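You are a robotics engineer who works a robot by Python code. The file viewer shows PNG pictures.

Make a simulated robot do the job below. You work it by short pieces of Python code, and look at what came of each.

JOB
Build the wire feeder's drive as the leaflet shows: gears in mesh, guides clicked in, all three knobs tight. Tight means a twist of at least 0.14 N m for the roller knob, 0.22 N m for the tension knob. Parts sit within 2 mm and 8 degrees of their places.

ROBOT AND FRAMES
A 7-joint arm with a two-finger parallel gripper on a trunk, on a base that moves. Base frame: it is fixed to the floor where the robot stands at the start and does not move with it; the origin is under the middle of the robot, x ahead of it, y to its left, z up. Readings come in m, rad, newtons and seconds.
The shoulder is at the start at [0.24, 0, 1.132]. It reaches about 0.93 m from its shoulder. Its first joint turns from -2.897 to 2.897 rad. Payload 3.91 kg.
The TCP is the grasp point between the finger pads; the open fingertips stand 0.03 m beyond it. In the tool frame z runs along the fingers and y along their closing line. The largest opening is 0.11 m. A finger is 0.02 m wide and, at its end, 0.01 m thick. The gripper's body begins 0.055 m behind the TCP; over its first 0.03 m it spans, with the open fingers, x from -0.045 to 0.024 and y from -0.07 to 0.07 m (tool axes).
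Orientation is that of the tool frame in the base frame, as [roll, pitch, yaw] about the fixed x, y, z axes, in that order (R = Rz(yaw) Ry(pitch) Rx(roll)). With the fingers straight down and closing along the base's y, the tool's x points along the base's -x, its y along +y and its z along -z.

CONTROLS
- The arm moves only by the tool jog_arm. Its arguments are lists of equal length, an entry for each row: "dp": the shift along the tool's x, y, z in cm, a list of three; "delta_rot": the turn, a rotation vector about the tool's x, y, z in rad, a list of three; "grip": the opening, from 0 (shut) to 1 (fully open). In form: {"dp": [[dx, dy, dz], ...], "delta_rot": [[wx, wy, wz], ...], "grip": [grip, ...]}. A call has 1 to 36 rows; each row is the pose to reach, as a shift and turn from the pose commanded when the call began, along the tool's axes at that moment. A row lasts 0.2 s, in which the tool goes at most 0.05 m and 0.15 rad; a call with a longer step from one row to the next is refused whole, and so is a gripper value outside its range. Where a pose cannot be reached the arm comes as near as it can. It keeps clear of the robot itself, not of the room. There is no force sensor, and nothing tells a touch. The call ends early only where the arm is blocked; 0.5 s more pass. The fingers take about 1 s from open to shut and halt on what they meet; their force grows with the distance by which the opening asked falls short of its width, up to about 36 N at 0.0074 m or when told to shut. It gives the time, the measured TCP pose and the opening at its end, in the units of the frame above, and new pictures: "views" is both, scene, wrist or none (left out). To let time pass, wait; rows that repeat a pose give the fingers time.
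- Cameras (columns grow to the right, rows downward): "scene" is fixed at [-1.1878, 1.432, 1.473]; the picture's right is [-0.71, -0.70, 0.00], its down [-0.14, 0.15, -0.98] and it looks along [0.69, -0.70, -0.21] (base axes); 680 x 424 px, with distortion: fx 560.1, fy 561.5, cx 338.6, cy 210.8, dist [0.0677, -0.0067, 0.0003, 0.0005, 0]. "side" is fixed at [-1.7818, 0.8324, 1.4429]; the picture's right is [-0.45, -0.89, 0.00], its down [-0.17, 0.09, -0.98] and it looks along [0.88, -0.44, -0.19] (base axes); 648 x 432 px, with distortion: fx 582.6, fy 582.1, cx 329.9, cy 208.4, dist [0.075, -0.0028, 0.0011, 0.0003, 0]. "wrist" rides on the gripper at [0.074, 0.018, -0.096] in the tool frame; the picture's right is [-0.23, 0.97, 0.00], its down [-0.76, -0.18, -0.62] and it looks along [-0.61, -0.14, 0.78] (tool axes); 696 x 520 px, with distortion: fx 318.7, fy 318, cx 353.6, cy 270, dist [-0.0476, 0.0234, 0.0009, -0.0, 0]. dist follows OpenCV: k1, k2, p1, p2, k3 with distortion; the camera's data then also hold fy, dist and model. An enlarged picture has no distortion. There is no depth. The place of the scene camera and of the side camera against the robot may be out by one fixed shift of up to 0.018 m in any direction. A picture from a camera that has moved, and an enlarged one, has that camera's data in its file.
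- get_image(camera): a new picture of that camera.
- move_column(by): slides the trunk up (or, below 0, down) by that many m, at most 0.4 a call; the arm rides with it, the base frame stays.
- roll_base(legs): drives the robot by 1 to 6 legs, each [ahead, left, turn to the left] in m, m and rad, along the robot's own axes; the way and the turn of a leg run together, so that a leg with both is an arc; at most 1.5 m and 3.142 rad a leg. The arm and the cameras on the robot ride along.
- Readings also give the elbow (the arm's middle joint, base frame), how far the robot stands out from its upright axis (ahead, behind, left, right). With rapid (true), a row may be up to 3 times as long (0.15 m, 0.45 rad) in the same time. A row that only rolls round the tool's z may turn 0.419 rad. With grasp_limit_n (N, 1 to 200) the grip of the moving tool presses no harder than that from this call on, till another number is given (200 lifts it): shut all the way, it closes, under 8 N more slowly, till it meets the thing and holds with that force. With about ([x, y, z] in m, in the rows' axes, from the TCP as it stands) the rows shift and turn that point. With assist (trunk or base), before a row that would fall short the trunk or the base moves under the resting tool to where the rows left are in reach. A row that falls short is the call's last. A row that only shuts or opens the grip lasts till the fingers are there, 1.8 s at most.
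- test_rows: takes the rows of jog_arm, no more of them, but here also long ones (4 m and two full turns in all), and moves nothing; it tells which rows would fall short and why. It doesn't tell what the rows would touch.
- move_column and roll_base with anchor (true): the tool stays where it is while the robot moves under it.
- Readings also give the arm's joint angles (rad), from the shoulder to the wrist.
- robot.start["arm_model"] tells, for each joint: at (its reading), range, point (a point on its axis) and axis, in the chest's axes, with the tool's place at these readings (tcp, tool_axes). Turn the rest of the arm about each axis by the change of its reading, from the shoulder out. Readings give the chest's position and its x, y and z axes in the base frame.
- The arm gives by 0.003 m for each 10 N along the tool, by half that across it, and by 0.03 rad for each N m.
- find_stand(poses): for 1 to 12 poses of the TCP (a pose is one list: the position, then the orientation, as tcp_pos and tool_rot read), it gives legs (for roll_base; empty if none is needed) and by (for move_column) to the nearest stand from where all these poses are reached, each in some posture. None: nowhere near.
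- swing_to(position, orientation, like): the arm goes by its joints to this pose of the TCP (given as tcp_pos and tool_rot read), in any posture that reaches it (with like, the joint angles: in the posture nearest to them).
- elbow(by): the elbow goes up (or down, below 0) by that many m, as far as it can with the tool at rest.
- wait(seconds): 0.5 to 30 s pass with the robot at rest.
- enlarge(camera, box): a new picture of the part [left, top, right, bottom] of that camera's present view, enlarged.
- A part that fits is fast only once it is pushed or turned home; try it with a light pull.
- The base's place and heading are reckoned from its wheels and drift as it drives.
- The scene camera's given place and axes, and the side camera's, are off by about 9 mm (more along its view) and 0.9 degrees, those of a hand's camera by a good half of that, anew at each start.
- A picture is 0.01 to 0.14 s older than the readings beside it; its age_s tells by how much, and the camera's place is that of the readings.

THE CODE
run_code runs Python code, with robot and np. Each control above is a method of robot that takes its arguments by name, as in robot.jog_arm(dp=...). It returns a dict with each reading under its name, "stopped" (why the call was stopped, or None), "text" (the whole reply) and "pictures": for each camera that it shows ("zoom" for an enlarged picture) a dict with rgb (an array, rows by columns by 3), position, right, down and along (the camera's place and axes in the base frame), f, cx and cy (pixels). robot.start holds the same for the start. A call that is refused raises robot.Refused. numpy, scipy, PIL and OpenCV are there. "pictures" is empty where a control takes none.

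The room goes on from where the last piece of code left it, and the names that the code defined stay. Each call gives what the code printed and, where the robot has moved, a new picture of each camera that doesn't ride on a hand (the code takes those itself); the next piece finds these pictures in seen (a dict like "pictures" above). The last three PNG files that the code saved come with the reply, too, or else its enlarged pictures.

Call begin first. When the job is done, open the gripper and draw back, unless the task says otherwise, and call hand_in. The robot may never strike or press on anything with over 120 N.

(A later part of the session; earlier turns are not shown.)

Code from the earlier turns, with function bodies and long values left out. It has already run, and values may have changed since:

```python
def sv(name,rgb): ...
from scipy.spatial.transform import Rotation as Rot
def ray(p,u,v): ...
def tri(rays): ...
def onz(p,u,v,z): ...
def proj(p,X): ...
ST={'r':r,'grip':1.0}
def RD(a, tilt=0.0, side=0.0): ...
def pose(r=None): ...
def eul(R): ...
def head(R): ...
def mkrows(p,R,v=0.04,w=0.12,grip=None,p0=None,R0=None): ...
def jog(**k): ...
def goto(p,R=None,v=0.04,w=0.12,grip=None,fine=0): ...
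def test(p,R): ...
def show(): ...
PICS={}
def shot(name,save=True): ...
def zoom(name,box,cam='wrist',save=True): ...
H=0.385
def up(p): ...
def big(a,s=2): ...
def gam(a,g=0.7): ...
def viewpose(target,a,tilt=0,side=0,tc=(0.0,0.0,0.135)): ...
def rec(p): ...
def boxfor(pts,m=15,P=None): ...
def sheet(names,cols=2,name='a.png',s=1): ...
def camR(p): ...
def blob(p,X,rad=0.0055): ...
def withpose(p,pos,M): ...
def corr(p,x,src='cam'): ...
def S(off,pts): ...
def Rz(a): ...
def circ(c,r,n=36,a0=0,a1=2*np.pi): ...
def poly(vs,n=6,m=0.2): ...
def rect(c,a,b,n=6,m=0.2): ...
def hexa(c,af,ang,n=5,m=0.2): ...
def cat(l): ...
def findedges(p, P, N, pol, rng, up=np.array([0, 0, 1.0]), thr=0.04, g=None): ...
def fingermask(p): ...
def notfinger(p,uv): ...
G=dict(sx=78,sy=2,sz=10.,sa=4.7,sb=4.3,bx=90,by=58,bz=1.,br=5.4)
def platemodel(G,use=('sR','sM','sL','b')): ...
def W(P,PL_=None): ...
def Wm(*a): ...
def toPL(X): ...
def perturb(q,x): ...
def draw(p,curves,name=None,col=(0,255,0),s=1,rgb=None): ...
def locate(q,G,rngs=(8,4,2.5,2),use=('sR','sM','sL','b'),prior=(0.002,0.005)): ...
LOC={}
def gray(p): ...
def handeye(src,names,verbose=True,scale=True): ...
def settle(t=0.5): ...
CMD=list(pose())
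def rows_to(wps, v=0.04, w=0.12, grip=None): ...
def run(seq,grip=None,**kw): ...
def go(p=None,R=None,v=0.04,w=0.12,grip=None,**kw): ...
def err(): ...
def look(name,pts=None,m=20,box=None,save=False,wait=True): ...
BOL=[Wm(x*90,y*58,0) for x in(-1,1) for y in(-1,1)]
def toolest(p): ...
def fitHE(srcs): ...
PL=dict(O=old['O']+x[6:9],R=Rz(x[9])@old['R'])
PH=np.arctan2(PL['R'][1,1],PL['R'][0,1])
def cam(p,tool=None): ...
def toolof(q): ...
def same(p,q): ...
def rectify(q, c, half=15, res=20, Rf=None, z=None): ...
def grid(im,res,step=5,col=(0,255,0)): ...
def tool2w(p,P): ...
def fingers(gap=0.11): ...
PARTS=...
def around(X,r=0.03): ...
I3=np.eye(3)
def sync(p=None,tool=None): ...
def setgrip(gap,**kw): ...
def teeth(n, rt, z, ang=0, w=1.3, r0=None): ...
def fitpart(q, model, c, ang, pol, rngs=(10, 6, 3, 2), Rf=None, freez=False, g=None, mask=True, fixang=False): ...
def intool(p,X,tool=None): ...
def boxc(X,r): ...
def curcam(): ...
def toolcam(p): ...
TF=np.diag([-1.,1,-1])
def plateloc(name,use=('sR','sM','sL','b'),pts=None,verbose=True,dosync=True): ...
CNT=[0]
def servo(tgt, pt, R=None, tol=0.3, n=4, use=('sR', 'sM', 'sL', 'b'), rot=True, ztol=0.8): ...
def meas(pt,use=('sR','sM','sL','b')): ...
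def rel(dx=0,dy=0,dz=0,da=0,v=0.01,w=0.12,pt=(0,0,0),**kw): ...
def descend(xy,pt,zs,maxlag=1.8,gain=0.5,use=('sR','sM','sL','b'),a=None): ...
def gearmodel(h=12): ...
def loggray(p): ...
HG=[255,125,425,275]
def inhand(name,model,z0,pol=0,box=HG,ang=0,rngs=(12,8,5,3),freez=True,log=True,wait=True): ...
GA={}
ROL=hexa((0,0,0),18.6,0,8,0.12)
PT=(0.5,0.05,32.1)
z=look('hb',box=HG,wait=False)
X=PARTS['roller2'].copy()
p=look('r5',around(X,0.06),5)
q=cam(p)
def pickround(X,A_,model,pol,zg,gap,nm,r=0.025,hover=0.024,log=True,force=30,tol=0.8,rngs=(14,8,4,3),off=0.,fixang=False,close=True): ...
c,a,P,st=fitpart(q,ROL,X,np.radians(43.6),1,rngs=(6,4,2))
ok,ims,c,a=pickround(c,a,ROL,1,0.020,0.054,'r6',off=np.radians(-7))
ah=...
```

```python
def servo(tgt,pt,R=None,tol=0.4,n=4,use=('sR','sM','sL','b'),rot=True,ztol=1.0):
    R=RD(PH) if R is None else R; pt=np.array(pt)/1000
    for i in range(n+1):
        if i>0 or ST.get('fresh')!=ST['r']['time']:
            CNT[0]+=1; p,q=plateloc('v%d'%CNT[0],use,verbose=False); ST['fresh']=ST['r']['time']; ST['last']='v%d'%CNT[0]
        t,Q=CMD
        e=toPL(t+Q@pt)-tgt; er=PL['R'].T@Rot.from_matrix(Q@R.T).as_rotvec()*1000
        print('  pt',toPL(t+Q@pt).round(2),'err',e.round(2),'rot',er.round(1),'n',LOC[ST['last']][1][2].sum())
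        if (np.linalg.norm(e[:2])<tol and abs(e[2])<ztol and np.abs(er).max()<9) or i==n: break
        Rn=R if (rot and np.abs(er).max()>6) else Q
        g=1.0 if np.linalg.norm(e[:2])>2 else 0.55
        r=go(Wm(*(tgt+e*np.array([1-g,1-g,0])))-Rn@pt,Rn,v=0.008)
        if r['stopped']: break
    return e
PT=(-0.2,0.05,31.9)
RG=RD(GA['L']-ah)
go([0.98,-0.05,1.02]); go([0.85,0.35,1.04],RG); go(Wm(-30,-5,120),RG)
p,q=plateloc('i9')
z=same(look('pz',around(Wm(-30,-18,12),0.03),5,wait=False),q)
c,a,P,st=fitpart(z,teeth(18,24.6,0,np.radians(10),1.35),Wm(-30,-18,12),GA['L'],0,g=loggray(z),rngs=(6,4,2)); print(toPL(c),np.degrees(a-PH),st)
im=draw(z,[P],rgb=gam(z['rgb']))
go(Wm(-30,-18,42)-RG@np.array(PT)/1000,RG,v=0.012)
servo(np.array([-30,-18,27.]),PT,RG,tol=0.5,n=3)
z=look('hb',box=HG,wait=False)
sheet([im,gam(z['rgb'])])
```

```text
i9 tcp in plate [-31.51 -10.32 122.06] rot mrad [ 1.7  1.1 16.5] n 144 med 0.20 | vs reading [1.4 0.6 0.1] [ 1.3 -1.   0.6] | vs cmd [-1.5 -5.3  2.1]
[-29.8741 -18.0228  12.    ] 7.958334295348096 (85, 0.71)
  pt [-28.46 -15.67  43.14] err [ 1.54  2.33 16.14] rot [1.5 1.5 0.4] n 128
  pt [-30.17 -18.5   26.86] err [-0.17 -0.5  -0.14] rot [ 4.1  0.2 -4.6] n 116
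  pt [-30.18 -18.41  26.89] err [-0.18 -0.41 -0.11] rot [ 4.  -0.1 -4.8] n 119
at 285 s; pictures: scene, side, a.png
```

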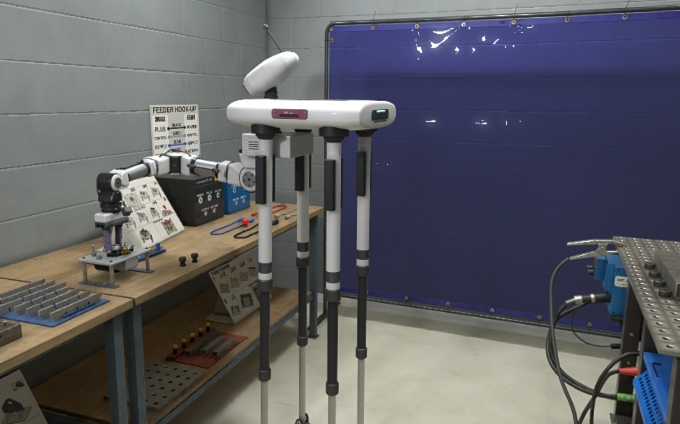

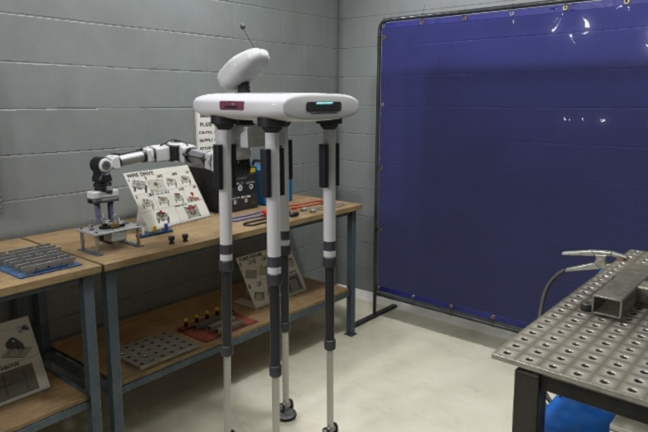

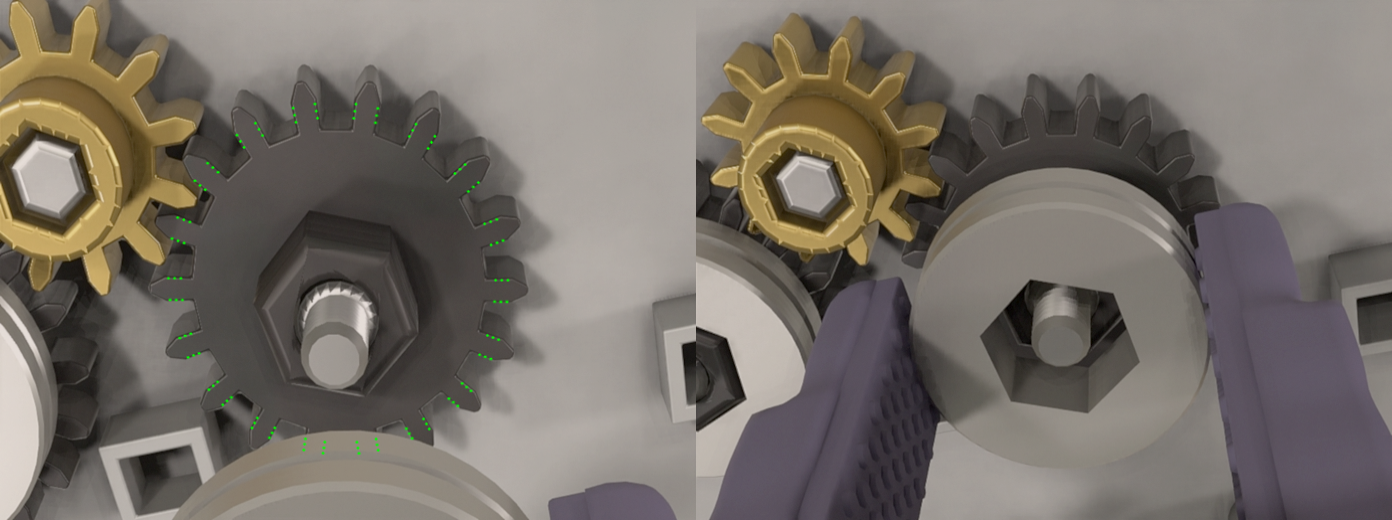

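```python
res_=descend((-29.9,-18),PT,[24.5,22,19,15,12,10,8.5],maxlag=2.2)
z=look('hb',box=HG,wait=False)
sv('a.png',gam(z['rgb']))
```

```text
pt [-30.55 -17.43  24.53] lag [-0.51  0.78  0.03] rot [-1.4  0.4  0.2] n 112 rd [-0.1  0.   0.1] gap 0.0389
  pt [-29.69 -17.5   21.46] lag [ 0.03  0.99 -0.54] rot [-0.7  0.7 -0.1] n 120 rd [ 0.4  0.4 -0.7] gap 0.0389
  pt [-29.73 -17.49  18.81] lag [ 0.1   1.25 -0.19] rot [-1.1  1.4  0.4] n 116 rd [-0.5 -0.6  0.1] gap 0.0389
  pt [-29.73 -17.49  14.8 ] lag [ 0.18  1.5  -0.2 ] rot [-1.1  2.2  0.6] n 108 rd [-0.4  0.4  0.3] gap 0.0389
  pt [-29.62 -18.31  12.39] lag [0.38 0.94 0.39] rot [0.9 1.4 0.1] n 103 rd [-0.4  0.1 -0.4] gap 0.0389
  pt [-29.6  -18.37  12.48] lag [0.54 0.73 2.48] rot [1.4 1.6 0.5] n 103 rd [-0.4  0.1 -0.5] gap 0.0389
  contact
at 292 s; pictures: scene, side, a.png
```

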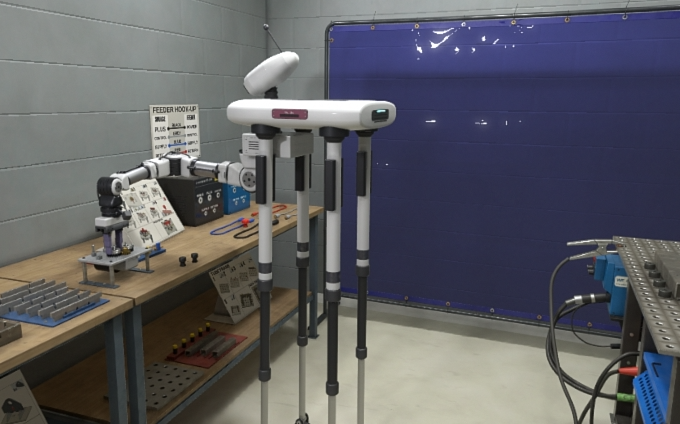

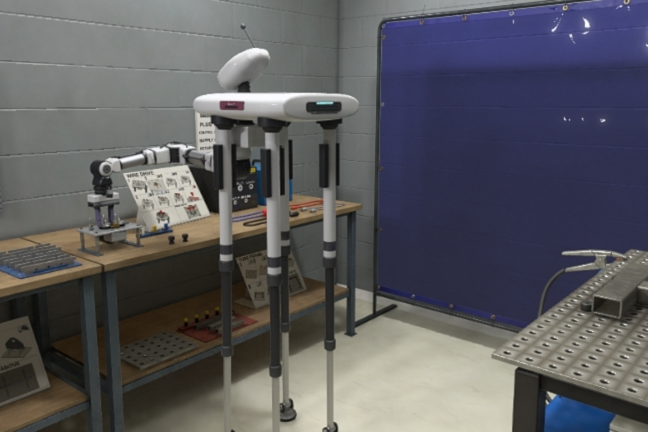

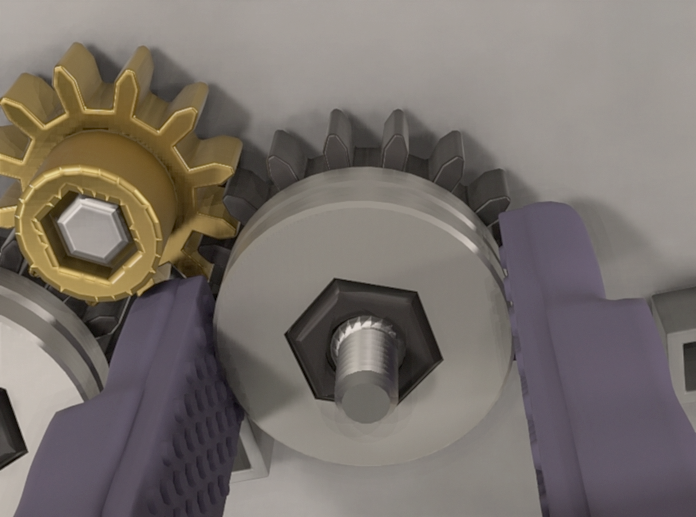

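```python
rel(dz=2.2); setgrip(0.046); rel(dz=30); go(Wm(0,-18,115),RD(PH),v=0.03,grip=0.62)
p,q=plateloc('i10')
z=same(look('pz',around(Wm(0,-22,12),0.055),5,wait=False),q)
sv('a.png',draw(z,[W(circ((x,-18,24),19.4,24)[0]/1000) for x in(-30,30)],rgb=gam(z['rgb'])))
go(Wm(0,-18,135))
r=robot.roll_base(legs=[[-0.06,0,0]]); ST['r']=r; print(r['text'])
settle(1.0); p=look('i11',BOL); sync(p)
```

```text
i10 tcp in plate [  1.31 -16.28 115.61] rot mrad [1.2 0.3 7.4] n 123 med 0.18 | vs reading [ 0.1  0.1 -0.1] [ 2.  -0.7 -0.2] | vs cmd [1.3 1.7 0.6]
time: 297.9
tcp_pos: [0.6662, 0.5706, 1.044]
tool_rot: [-3.141, 0.005, -2.712]
finger_gap: 0.0678
joint angles: [0.079, 1.798, -1.529, 1.759, 1.798, -1.569, 1.648]
elbow: [0.8144, 0.2389, 1.2416]
trunk travel left (down, up): [-0.674, 0.008]
robot x, y, heading: [0.2657, 0.0018, 0.397]
stands out: [0.666, 0.34, 0.426, 0.34]
chest position: [0.3943, 0.0579, 1.1592]
chest axes: [[0.9239, 0.3827, 0.0008], [-0.3827, 0.9239, 0.0], [-0.0008, -0.0004, 1.0]]
at 299 s; pictures: scene, side, a.png
```

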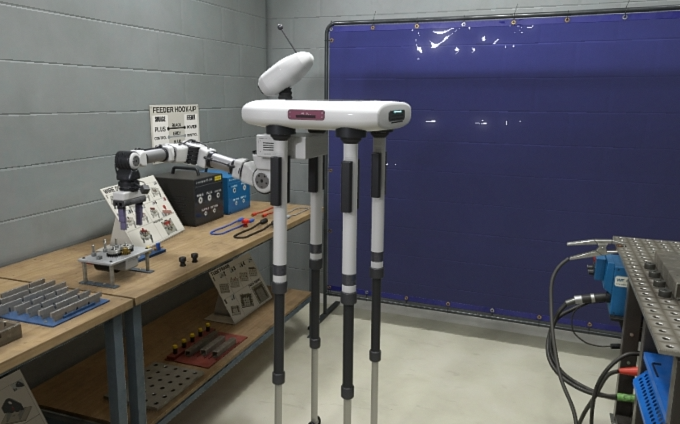

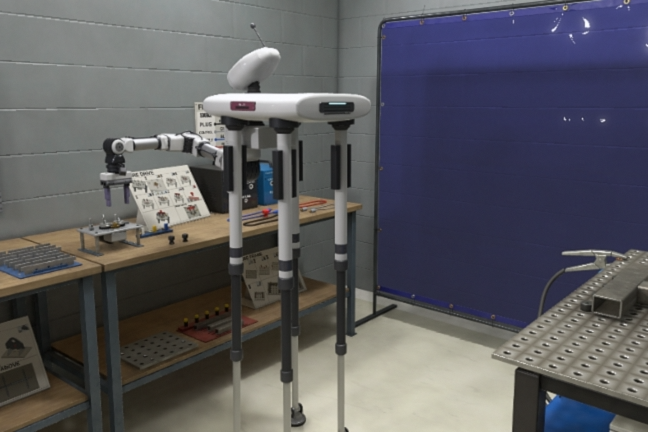

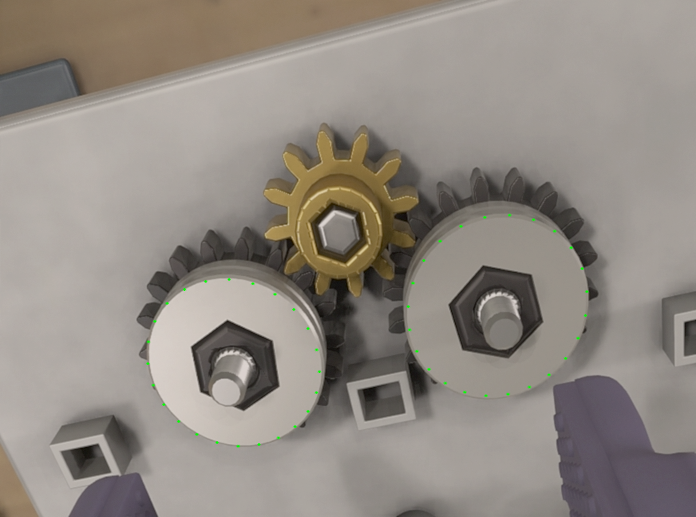

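```python
def refitPL(names):
    global PL,PH,BOL
    dO=[];dA=[]
    for c in names:
        q=LOC[c][0]; m=cam(PICS[c]); O=m['position']+camR(m)@(camR(q).T@(PL['O']-q['position'])); dO.append(O-PL['O']); dA.append(Rot.from_matrix(camR(m)@camR(q).T).as_rotvec())
    print(np.c_[dO,dA]*1000)
    PL=dict(O=PL['O']+np.mean(dO,0),R=Rz(np.mean(dA,0)[2])@PL['R']); PH=np.arctan2(PL['R'][1,1],PL['R'][0,1]); BOL=[Wm(x*90,y*58,0) for x in(-1,1) for y in(-1,1)]
nm=[]
for i,(pp,a) in enumerate([((0,-10,135),0),((0,0,135),0.8),((0,10,150),-0.5),((0,-10,120),0)]):
    go(Wm(*pp),RD(PH+a)); plateloc('j%d'%i,dosync=False); nm.append('j%d'%i)
refitPL(nm); sync(PICS['j3'])
K1=PARTS['knob1'].copy();K2=PARTS['knob2'].copy(); KM=(K1+K2)/2
print(test(K1+[0,0,0.01],RD(H)),test(K2+[0,0,0.01],RD(H)))
go([0.72,0.42,1.03],RD(H)); go(*viewpose(K2,H,0,0,(0,0,0.11)))
look('n1',around(K2-[0,0,0.015],0.03),5); show()
sv('a.png',gam(PICS['n1']['rgb']))
```

```text
j0 tcp in plate [ -0.73  -9.94 135.22] rot mrad [-4.3  1.4 -0.6] n 125 med 0.18 | vs reading [-0.3  0.4 -0.5] [ 3.1 -2.5  1. ] | vs cmd [-0.7  0.1  0.2]
j1 tcp in plate [ -0.27  -0.9  134.6 ] rot mrad [ -2.6   1.5 798.3] n 108 med 0.12 | vs reading [-0.4  0.9  0.2] [-0.6 -0.3  1. ] | vs cmd [-0.3 -0.9 -0.4]
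j2 tcp in plate [ -0.36   9.21 149.6 ] rot mrad [  -1.6    1.  -498.2] n 132 med 0.11 | vs reading [-0.2  1.2 -0.5] [-0.7 -0.2  0.8] | vs cmd [-0.4 -0.8 -0.4]
j3 tcp in plate [  0.05 -10.21 120.46] rot mrad [-1.9  1.2  1.3] n 124 med 0.17 | vs reading [-0.2 -0.4 -0.2] [ 0.6 -1.3  1.3] | vs cmd [ 0.1 -0.2  0.5]
[[ 0.7825  0.2874 -0.5092 -0.9977 -3.8413  0.9858]
 [ 0.5816  0.6788  0.1498 -0.5374  0.4216  0.9591]
 [ 0.9337  0.5763 -0.4698 -0.4705  0.5394  0.8128]
 [-0.3646 -0.0904 -0.2376 -0.9234 -1.0999  1.28  ]]
every row is in reach every row is in reach
t 311.9 tcp [0.6998 0.3605 0.9639] head 0.3826 z [-0.0034  0.0004 -1.    ] gap 0.0678 q [0.682, 1.698, -1.606, 2.361, 1.639, -1.454, 1.684] elbow [0.8395, 0.029, 1.2068] trunk [-0.674, 0.008]
at 312 s; pictures: scene, side, a.png
```

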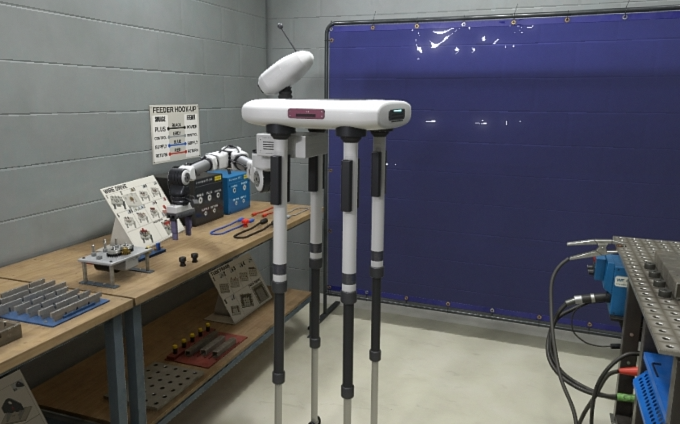

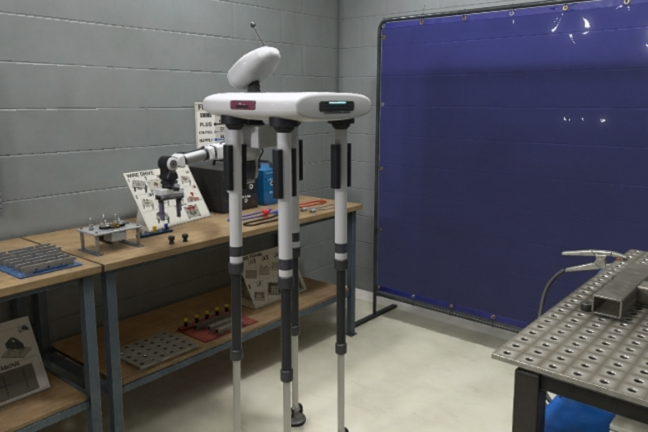

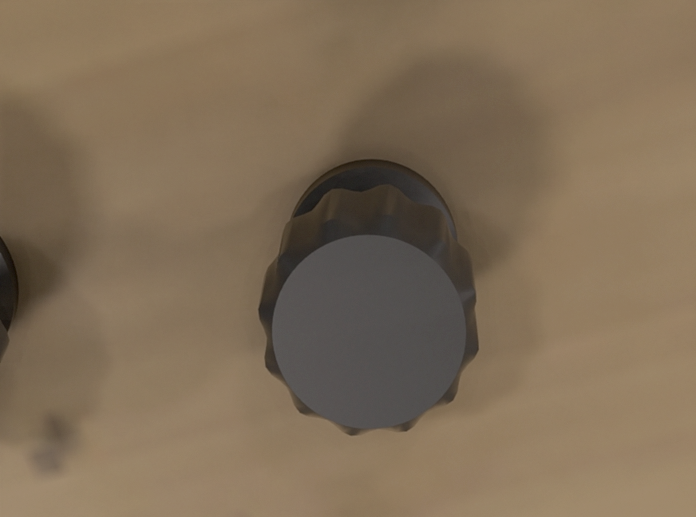

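```python
p_,R_=viewpose(K2,H+1.2,0.6,0,(0,0,0.10)); print(test(p_,R_))
p_,R_=viewpose(K2,H+np.pi,0.6,0,(0,0,0.10)); print(p_,test(p_,R_))
go(CMD[0]+[0,0,0.02],RD(H+1.6)); go(CMD[0],RD(H+np.pi)); go(p_,R_)
look('n2',around(K2-[0,0,0.015],0.03),5); show()
sheet([gam(PICS['n1']['rgb']),gam(PICS['n2']['rgb'])])
```

```text
would fall short: row 3, 4, 5 (row 3: joint 4 at its end (1 is at the shoulder); short by 0.012 m and 0.244 rad; the last pose is in reach with the trunk moved by -0.2 m; with assist the robot looks for a place from which the rows are in reach)
[0.7529 0.381  0.9355] would fall short: row 7, 8, 9, 10, 11 (row 7: joint 2, 7 at its end (1 is at the shoulder); short by 0.001 m and 0.122 rad; another posture of the arm reaches the last pose; with assist the robot looks for a place from which the rows are in reach)
t 320.0 tcp [0.754  0.3814 0.9363] head -2.7566 z [-0.5231 -0.2081 -0.8265] gap 0.0678 q [0.59, 1.405, -1.597, 1.813, 1.977, -1.768, -1.847] elbow [0.8438, 0.0615, 1.1051] trunk [-0.681, 0.002]
at 320 s; pictures: scene, side, a.png
```

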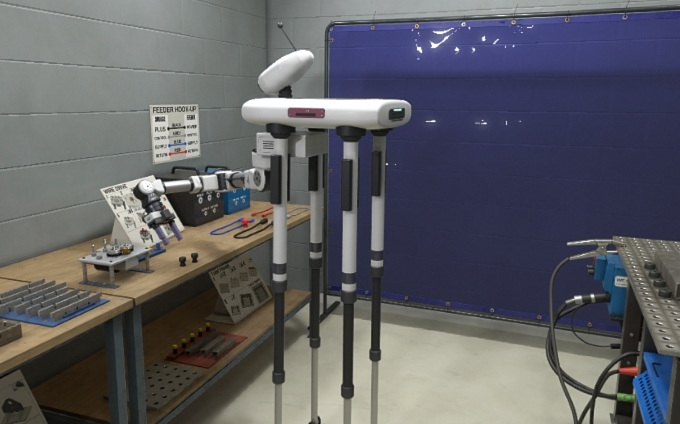

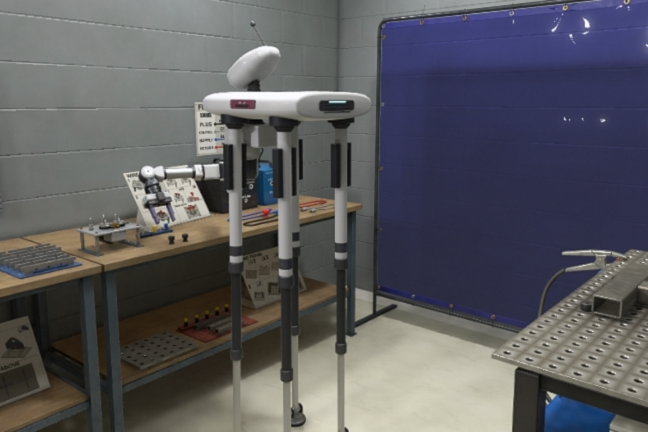

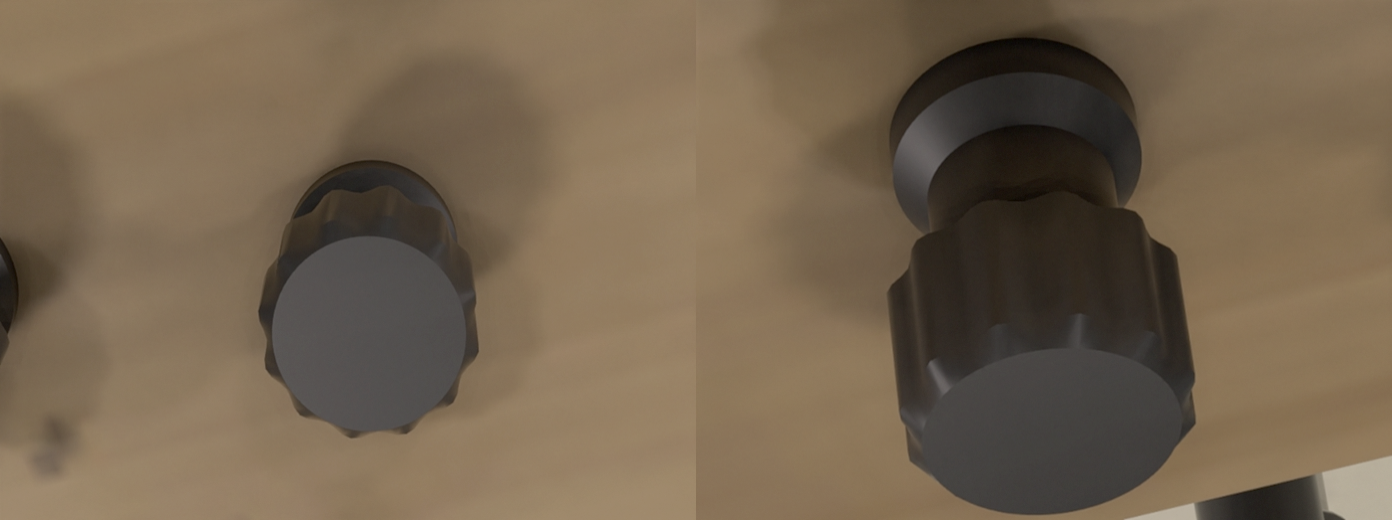

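```python
q1=cam(PICS['n1']);q2=cam(PICS['n2'])
X,e=tri([ray(q1,369,334),ray(q2,1052-696,429)]); print(X,e)
def fitcirc(q,uvs,z):
    P=np.array([onz(q,u,v,z) for u,v in uvs]); A=np.c_[2*P[:,:2],np.ones(len(P))]; s=np.linalg.lstsq(A,(P[:,:2]**2).sum(1),rcond=None)[0]; return s[:2],np.sqrt(s[2]+s[:2]@s[:2])*1000
for z in (0.854,0.855,0.856): print(z,fitcirc(q1,[(369,236),(465,330),(369,431),(273,334)],z),fitcirc(q2,[(1075-696,349),(1182-696,415),(1035-696,514),(923-696,446)],z))
print('foot',fitcirc(q2,[(1025-696,38),(1131-696,97),(894-696,117)],0.8192),fitcirc(q1,[(372,160),(452,222),(296,208)],0.8192))
X=np.r_[fitcirc(q1,[(369,236),(465,330),(369,431),(273,334)],X[2])[0],X[2]]
sheet([draw(q2,[X+circ((0,0,dz),r_,30)[0]/1000 for dz,r_ in((0,11),(-2,13),(-16,13),(-36,12),(-32,12))],rgb=gam(q2['rgb'])),grid(gam(rectify(q1,X-[0,0,0.002],20,15,I3)),15)[75:525]])
```

```text
[0.7015 0.3614 0.854 ] [0.00023999859229069503, 0.00023999859229066294]
0.854 (array([0.7019, 0.3613]), np.float64(12.024603585250903)) (array([0.7004, 0.3614]), np.float64(12.063306155848732))
0.855 (array([0.7015, 0.3612]), np.float64(11.96850504437529)) (array([0.7017, 0.3617]), np.float64(11.969349006711207))
0.856 (array([0.7012, 0.3612]), np.float64(11.912406503523131)) (array([0.703 , 0.3621]), np.float64(11.875391857540981))
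foot (array([0.7001, 0.3613]), np.float64(12.03667761048359)) (array([0.7018, 0.3612]), np.float64(11.775665038300248))
at 320 s; pictures: a.png
```

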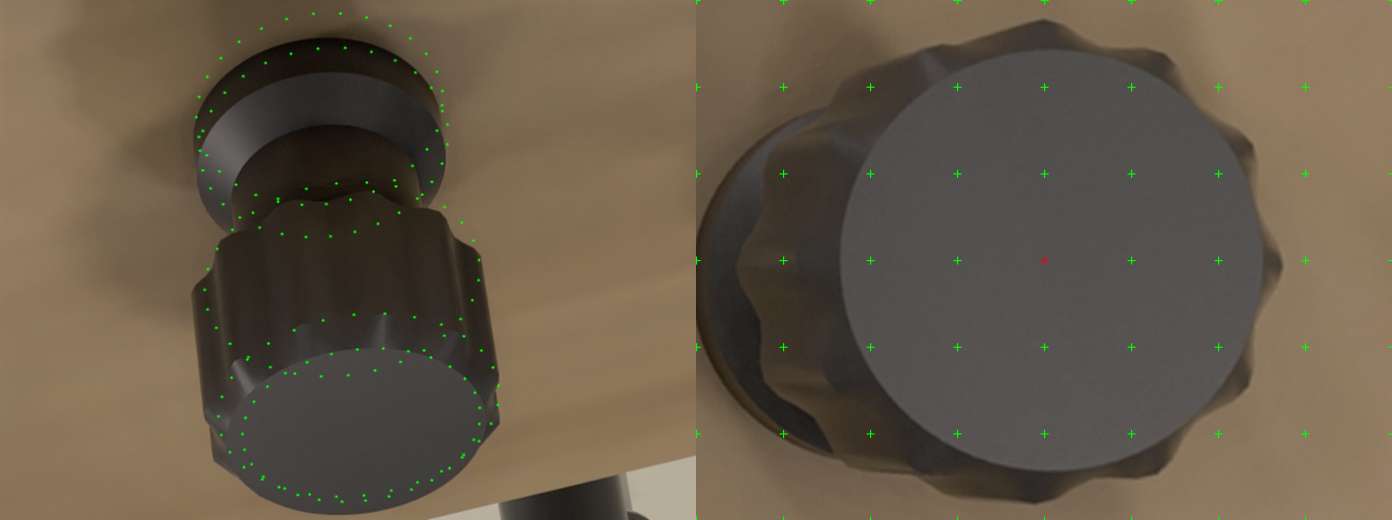

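```python
KN=circ((0,0,0),12.0,48)
sync(PICS['n2'])
X=np.array([0.7016,0.3614,0.8548]); A_=np.radians(194)
go(X+[0,0,0.09],RD(A_))
ok,ims,c,a=pickround(X,A_,KN,0,0.010,0.044,'n3',r=0.02,hover=0.028,fixang=True,tol=0.45,force=25,rngs=(16,8,4,3))
if ok:
    zt=(toolest(ST['lastpick'])[0][2]-0.8548)*1000; print(zt)
    go(CMD[0]+[0,0,0.02],v=0.008); go(CMD[0]+[0,0,0.12])
    HK=[285,170,405,290]
    ch,ah,im=inhand('n4',KN,zt,0,box=HK,freez=False,rngs=(16,8,4,3)); ims.append(im)
    ch2,ah,im=inhand('n4',KN,zt,0,box=HK,freez=True,rngs=(16,8,4,3),wait=False)
sheet(ims[-4:])
```

```text
n3 0 [0.7021 0.361  0.8548] 194.0 (37, 0.64) [ 2.05  0.72 37.29]
n3 1 [0.7024 0.3615 0.8548] 194.0 (39, 0.96) [ 0.3  -0.43  9.33]
n3 2 [0.7025 0.3614 0.8548] 194.0 (40, 1.01) [ 0.86  0.44 10.21]
n3 3 [0.7025 0.3617 0.8548] 194.0 (28, 0.58) [0.3  0.87 9.32]
t 330.5 tcp [0.7022 0.363  0.8639] head -2.8986 z [-0.0023 -0.0032 -1.    ] gap 0.0261 q [0.67, 1.468, -1.819, 2.314, 1.326, -1.461, -1.321] elbow [0.8406, 0.0318, 1.1179] trunk [-0.681, 0.002]
9.322841378259007
n4 in tool [0.55 0.47 9.32] angle 0.77 (42, 0.27)
n4 in tool [-0.    0.    9.32] angle -0.00 (14, 1.29)
at 333 s; pictures: scene, side, a.png
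```

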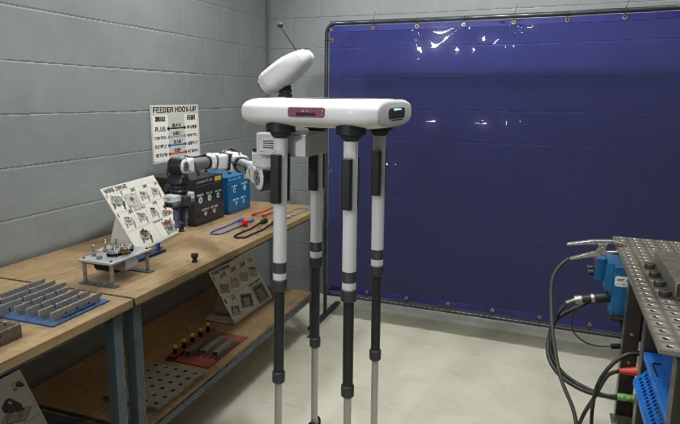

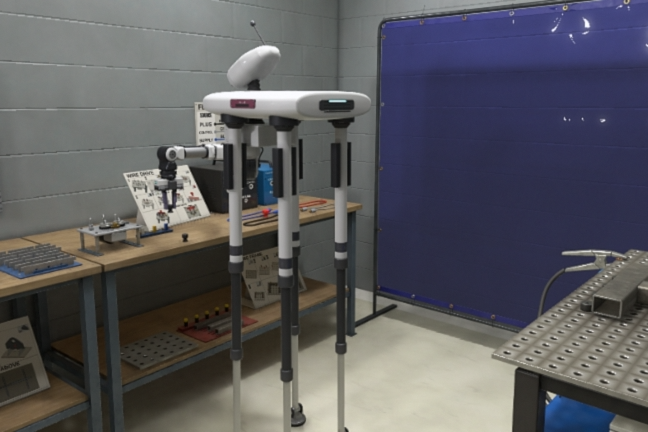

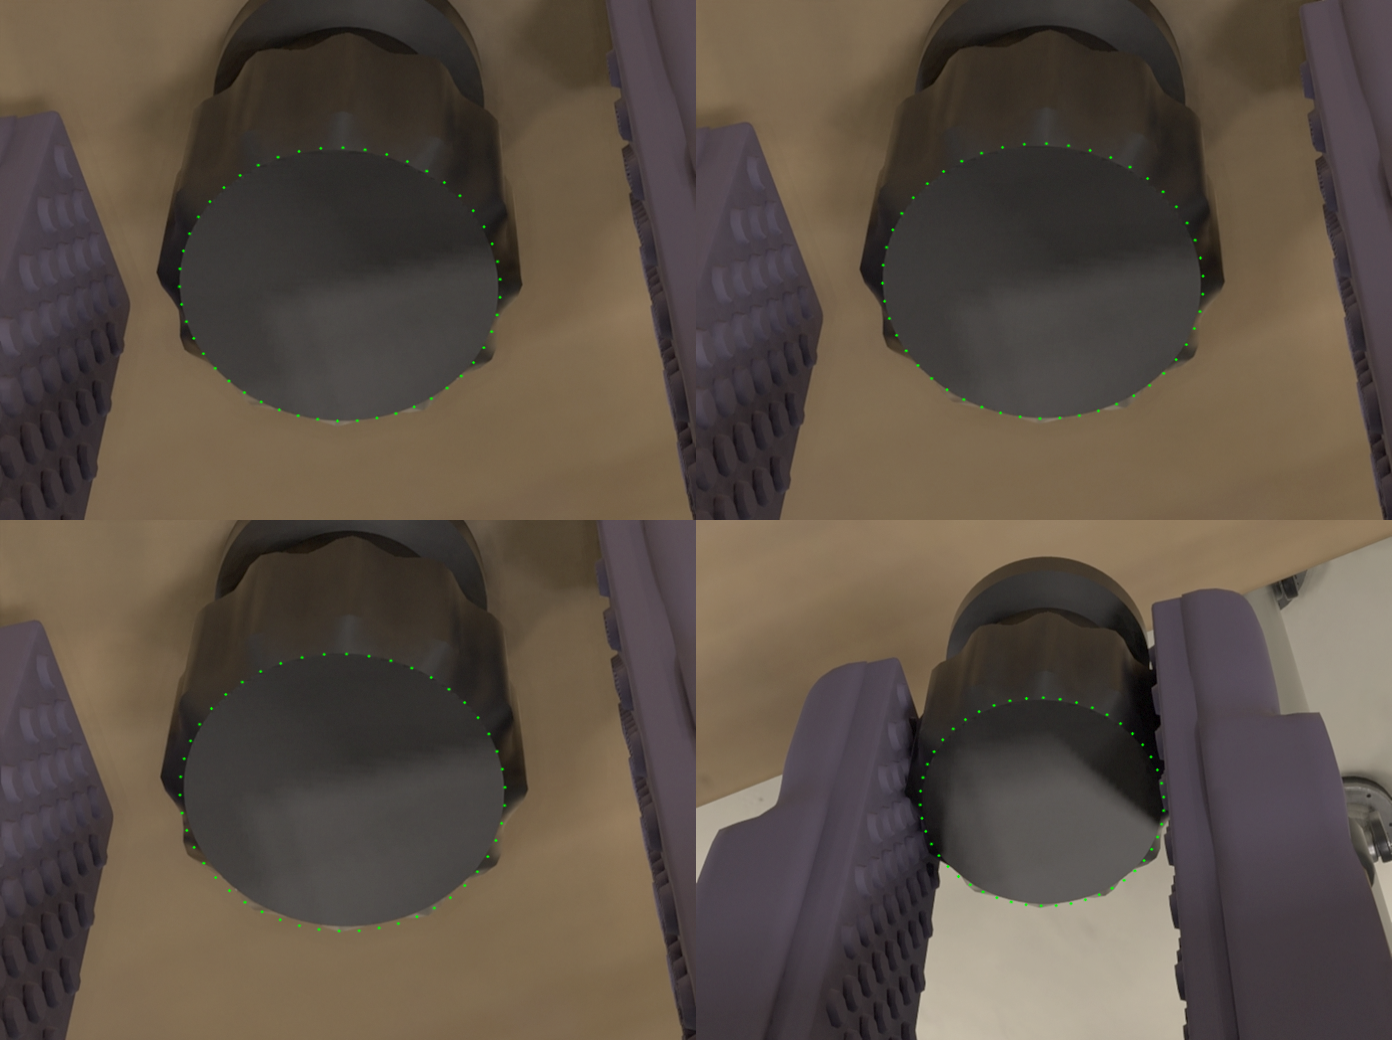

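```python
q=toolcam(PICS['n4'])
for zz in (9.3,10.5,11.5):
    c,a,P,st=fitpart(q,KN,[0.0005,0.0005,zz/1000],0,0,rngs=(8,4,3),Rf=TF,g=loggray(q),fixang=True); print('top',(c*1000).round(2),st)
FT=circ((0,0,0),12,24,np.radians(115),np.radians(235))
for zz in (43.5,44.5,45.5):
    c,a,P2,st=fitpart(q,FT,[0,0,zz/1000],0,1,rngs=(12,8,4,3),Rf=TF,g=loggray(q),fixang=True); print('foot',(c*1000).round(2),st)
sv('a.png',np.hstack([grid(gam(rectify(q,[0,0,zz/1000],17,18,TF),0.55),18) for zz in (10,44.5)]))
```

```text
top [0.3  0.52 9.3 ] (29, 0.37)
top [-0.27  0.29 10.5 ] (39, 0.85)
top [-0.78  0.1  11.5 ] (38, 0.17)
foot [-0.03  0.3  43.5 ] (24, 0.19)
foot [-0.42  0.17 44.5 ] (24, 0.08)
foot [-0.8   0.05 45.5 ] (24, 0.12)
at 333 s; pictures: a.png
```

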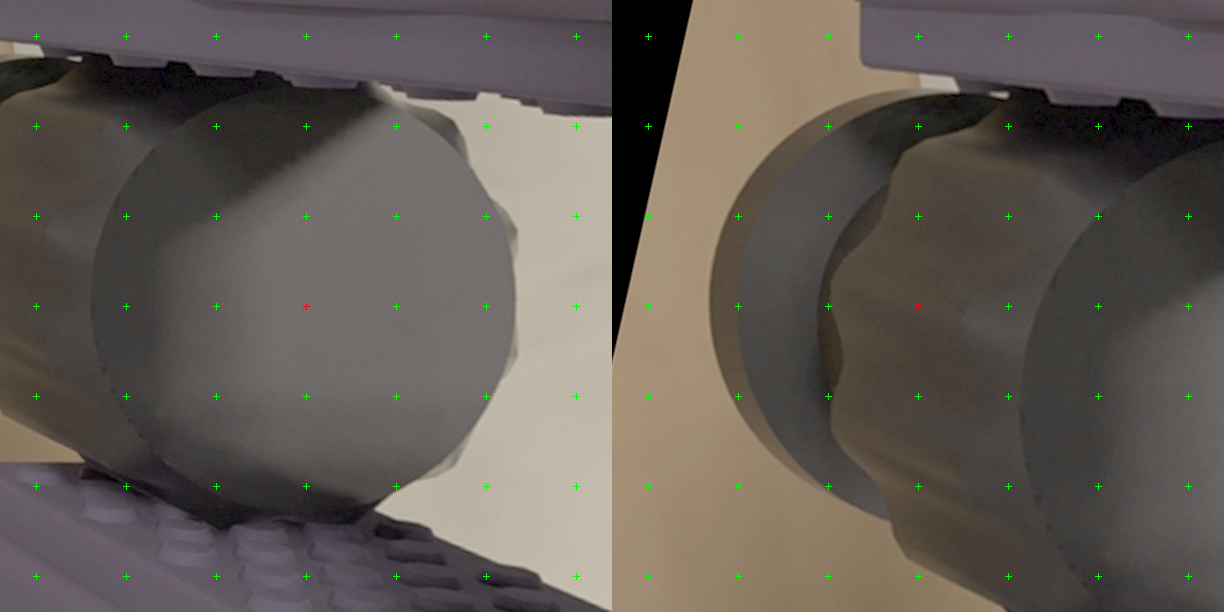

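```python
PT=(-0.77,0.07,45.4)
RG=RD(PH+np.pi)
go([0.72,0.42,1.04],RG); go(Wm(30,-18,112),RG)
p,q=plateloc('i12')
go(Wm(30,-18,48)-RG@np.array(PT)/1000,RG,v=0.01)
servo(np.array([30,-18,39.]),PT,RG,tol=0.4,n=4)
im=draw(LOC[ST['last']][0],[W(platemodel(G)[0])])
res_=descend((30,-18),PT,[36.5,34.5,32.5,30.5,28.5],maxlag=1.6)
z=look('hb',box=HG,wait=False); show()
sheet([im,gam(z['rgb'])])
```

```text
i12 tcp in plate [ 29.93 -20.05 113.19] rot mrad [   -2.8     5.2 -3141.5] n 132 med 0.17 | vs reading [0.1 0.3 0.5] [ 0.  -0.9 -2.1] | vs cmd [-0.1 -2.1  1.2]
  pt [ 30.95 -17.83  47.72] err [0.95 0.17 8.72] rot [ 3.6  1.9 -0.2] n 134
  pt [ 30.   -16.59  38.91] err [ 0.    1.41 -0.09] rot [2.5 1.9 0.2] n 136
  pt [ 30.01 -16.58  38.95] err [ 0.01  1.42 -0.05] rot [2.6 2.3 0.1] n 136
  pt [ 30.42 -17.94  39.03] err [0.42 0.06 0.03] rot [ 3.   1.7 -0.1] n 132
  pt [ 30.42 -17.96  39.06] err [0.42 0.04 0.06] rot [ 3.  2. -0.] n 132
  pt [ 30.02 -17.    36.96] lag [-0.19  0.98  0.46] rot [ 0.5 -0.7  0.5] n 135 rd [ 0.8 -0.1  0.7] gap 0.0261
  pt [ 30.35 -17.95  34.42] lag [ 0.15  0.53 -0.08] rot [ 0.1 -0.  -0.3] n 132 rd [0.3 0.3 0.1] gap 0.0261
  pt [ 30.34 -17.91  32.34] lag [ 0.32  0.6  -0.16] rot [ 0.3  0.  -0. ] n 132 rd [ 0.3 -0.5  0.3] gap 0.0261
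  pt [ 30.03 -18.07  29.56] lag [ 0.18  0.48 -0.94] rot [-0.9 -1.8 -0.4] n 132 rd [0.3 0.6 0.5] gap 0.0261
  pt [ 30.03 -18.07  29.54] lag [0.19 0.44 1.04] rot [-0.4 -1.8 -0.4] n 132 rd [0.2 0.6 0.5] gap 0.0261
t 346.4 tcp [0.7348 0.5662 0.9845] head -2.7196 z [ 0.0052  0.0006 -1.    ] gap 0.0261 q [0.152, 1.607, -1.543, 1.693, 1.606, -1.593, -1.63] elbow [0.8282, 0.2164, 1.1802] trunk [-0.681, 0.002]
at 346 s; pictures: scene, side, a.png
```

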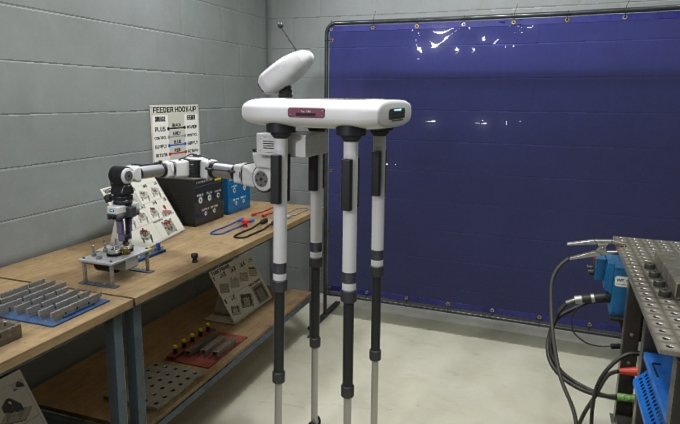

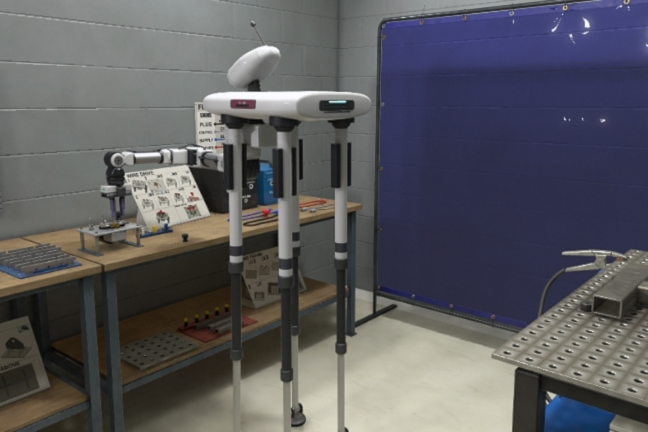

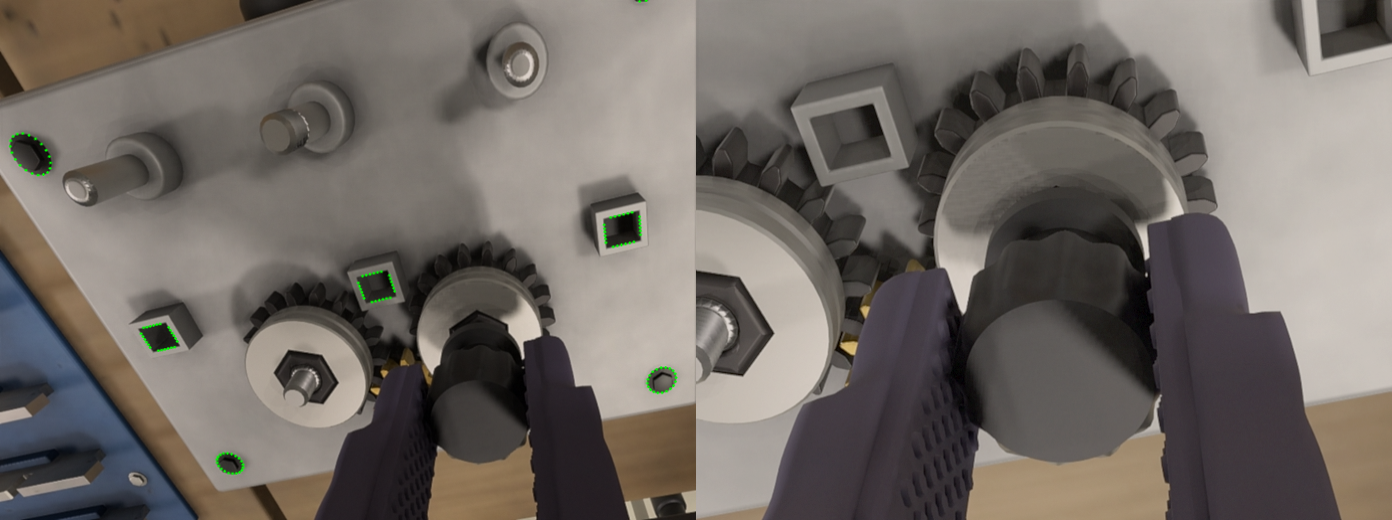

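```python
def screw(da,dz=0,pt=None,w=0.14,dx=0,dy=0,**kw):
    pt=np.array(PT if pt is None else pt)/1000; p0,R0=CMD; c0=p0+R0@pt; n=max(1,int(np.ceil(abs(da)/w))); d=PL['R']@np.array([dx,dy,dz])/1000
    seq=[]
    for i in range(1,n+1):
        R=Rz(da*i/n)@R0; seq.append((c0+d*i/n-R@pt,R))
    return run(seq,**kw)
rel(dz=-1); meas(PT)
for i in range(2):
    r=screw(-np.pi/2,-0.3); a,lag=meas(PT); print(ST['r']['joint angles'])
    if r['stopped']: break
z=look('hb',box=HG,wait=False)
sheet([draw(LOC[ST['last']][0],[W(platemodel(G)[0])]),gam(z['rgb'])])
```

```text
pt [ 30.04 -18.08  29.54] lag [0.2  0.43 2.04] rot [ 0.5 -0.7 -0.3] n 132 rd [0.3 0.6 0.4] gap 0.0261
  pt [ 29.86 -18.01  29.19] lag [0.02 0.5  1.99] rot [-2.9 -2.5  5.2] n 67 rd [ 0.1 -0.2  0.2] gap 0.0261
[0.15, 1.559, -1.501, 1.693, 1.567, -1.646, -0.065]
  pt [ 30.16 -17.94  28.71] lag [0.32 0.58 1.81] rot [-2.8 -1.1  7.3] n 108 rd [ 0.8  0.  -0.2] gap 0.0261
[0.15, 1.67, -1.602, 1.691, 1.672, -1.532, 1.499]
at 354 s; pictures: scene, side, a.png
```

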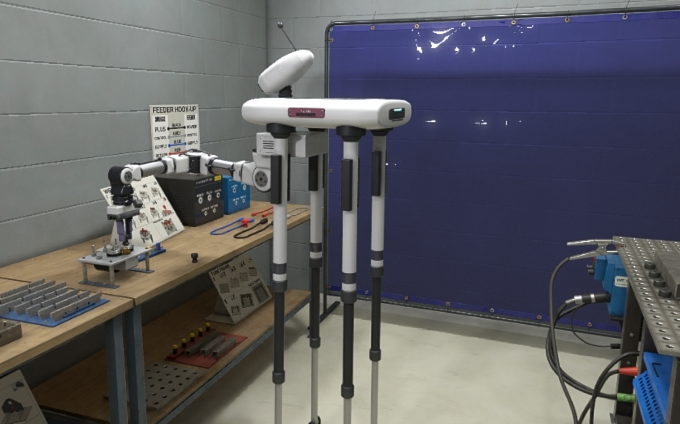

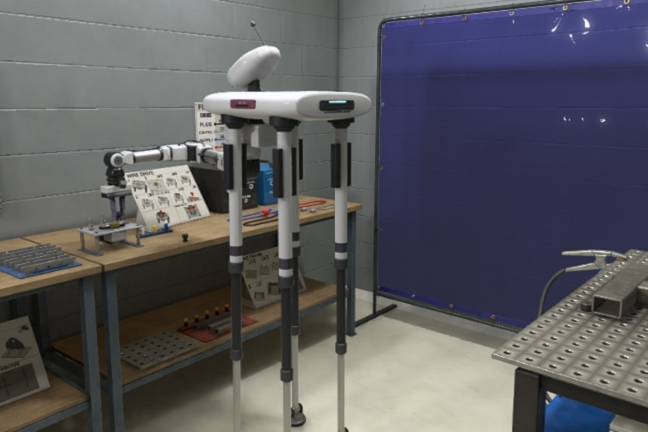

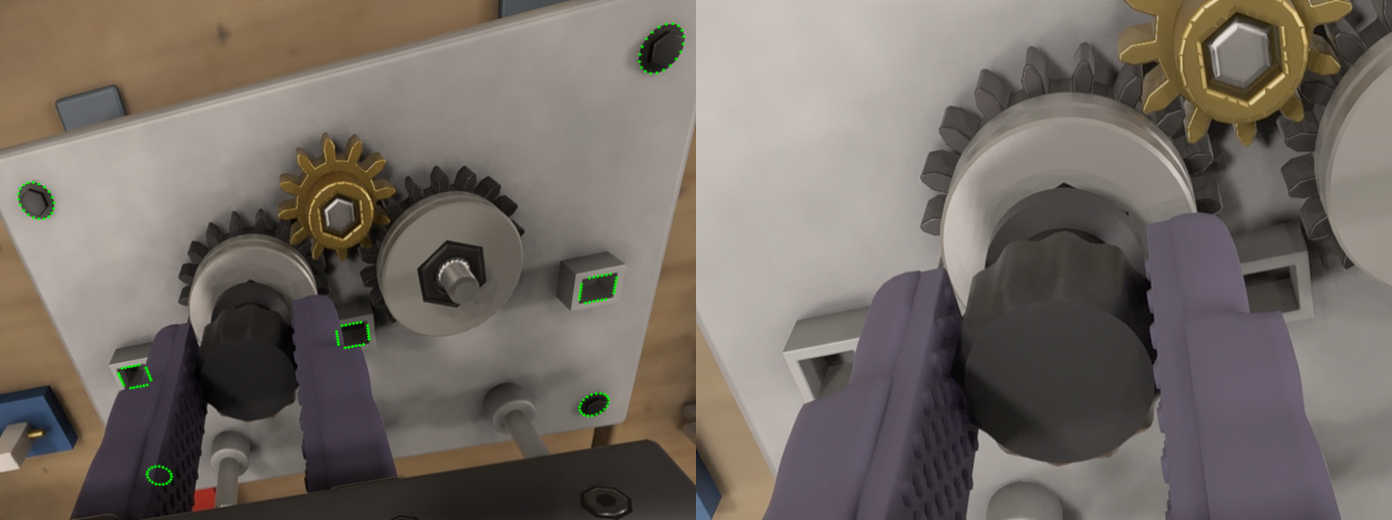

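```python
r=screw(-np.pi/3,-0.2); a,lag=meas(PT)
rel(dz=4); a,lag=meas(PT)
rel(dz=-2.2)
setgrip(0.037)
PT0=(0,0,45.4)
def rollback(da,xy):
    c=toPL(CMD[0]+CMD[1]@np.array(PT0)/1000)
    return screw(da,0,PT0,w=0.4)
c=toPL(CMD[0]+CMD[1]@np.array(PT0)/1000); rel(30-0.2-c[0],-18-0.4-c[1])
r=rollback(np.radians(300),(30,-18)); a,lag=meas(PT0); print(ST['r']['joint angles'])
z=look('hb',box=HK,wait=False); q=toolcam(z)
sheet([draw(LOC[ST['last']][0],[W(platemodel(G)[0])]),grid(gam(rectify(q,[0,0,0.0134],17,18,TF),0.55),18)[77:535]])
```

```text
pt [ 30.1  -18.04  28.64] lag [0.26 0.48 1.94] rot [-1.9  0.6  2. ] n 54 rd [-1.5 -0.4 -0.1] gap 0.0261
  pt [ 30.15 -17.99  28.69] lag [ 0.31  0.52 -2.01] rot [-3.5  2.3  2.7] n 55 rd [-1.5 -0.5 -0.2] gap 0.0261
  pt [ 29.46 -17.7   31.04] lag [-0.34  0.7   2.54] rot [-3.9 -5.2  2.6] n 92 rd [ 0.5  0.1 -0.3] gap 0.0372
[0.15, 1.59, -1.536, 1.688, 1.597, -1.606, -2.683]
at 363 s; pictures: scene, side, a.png
```

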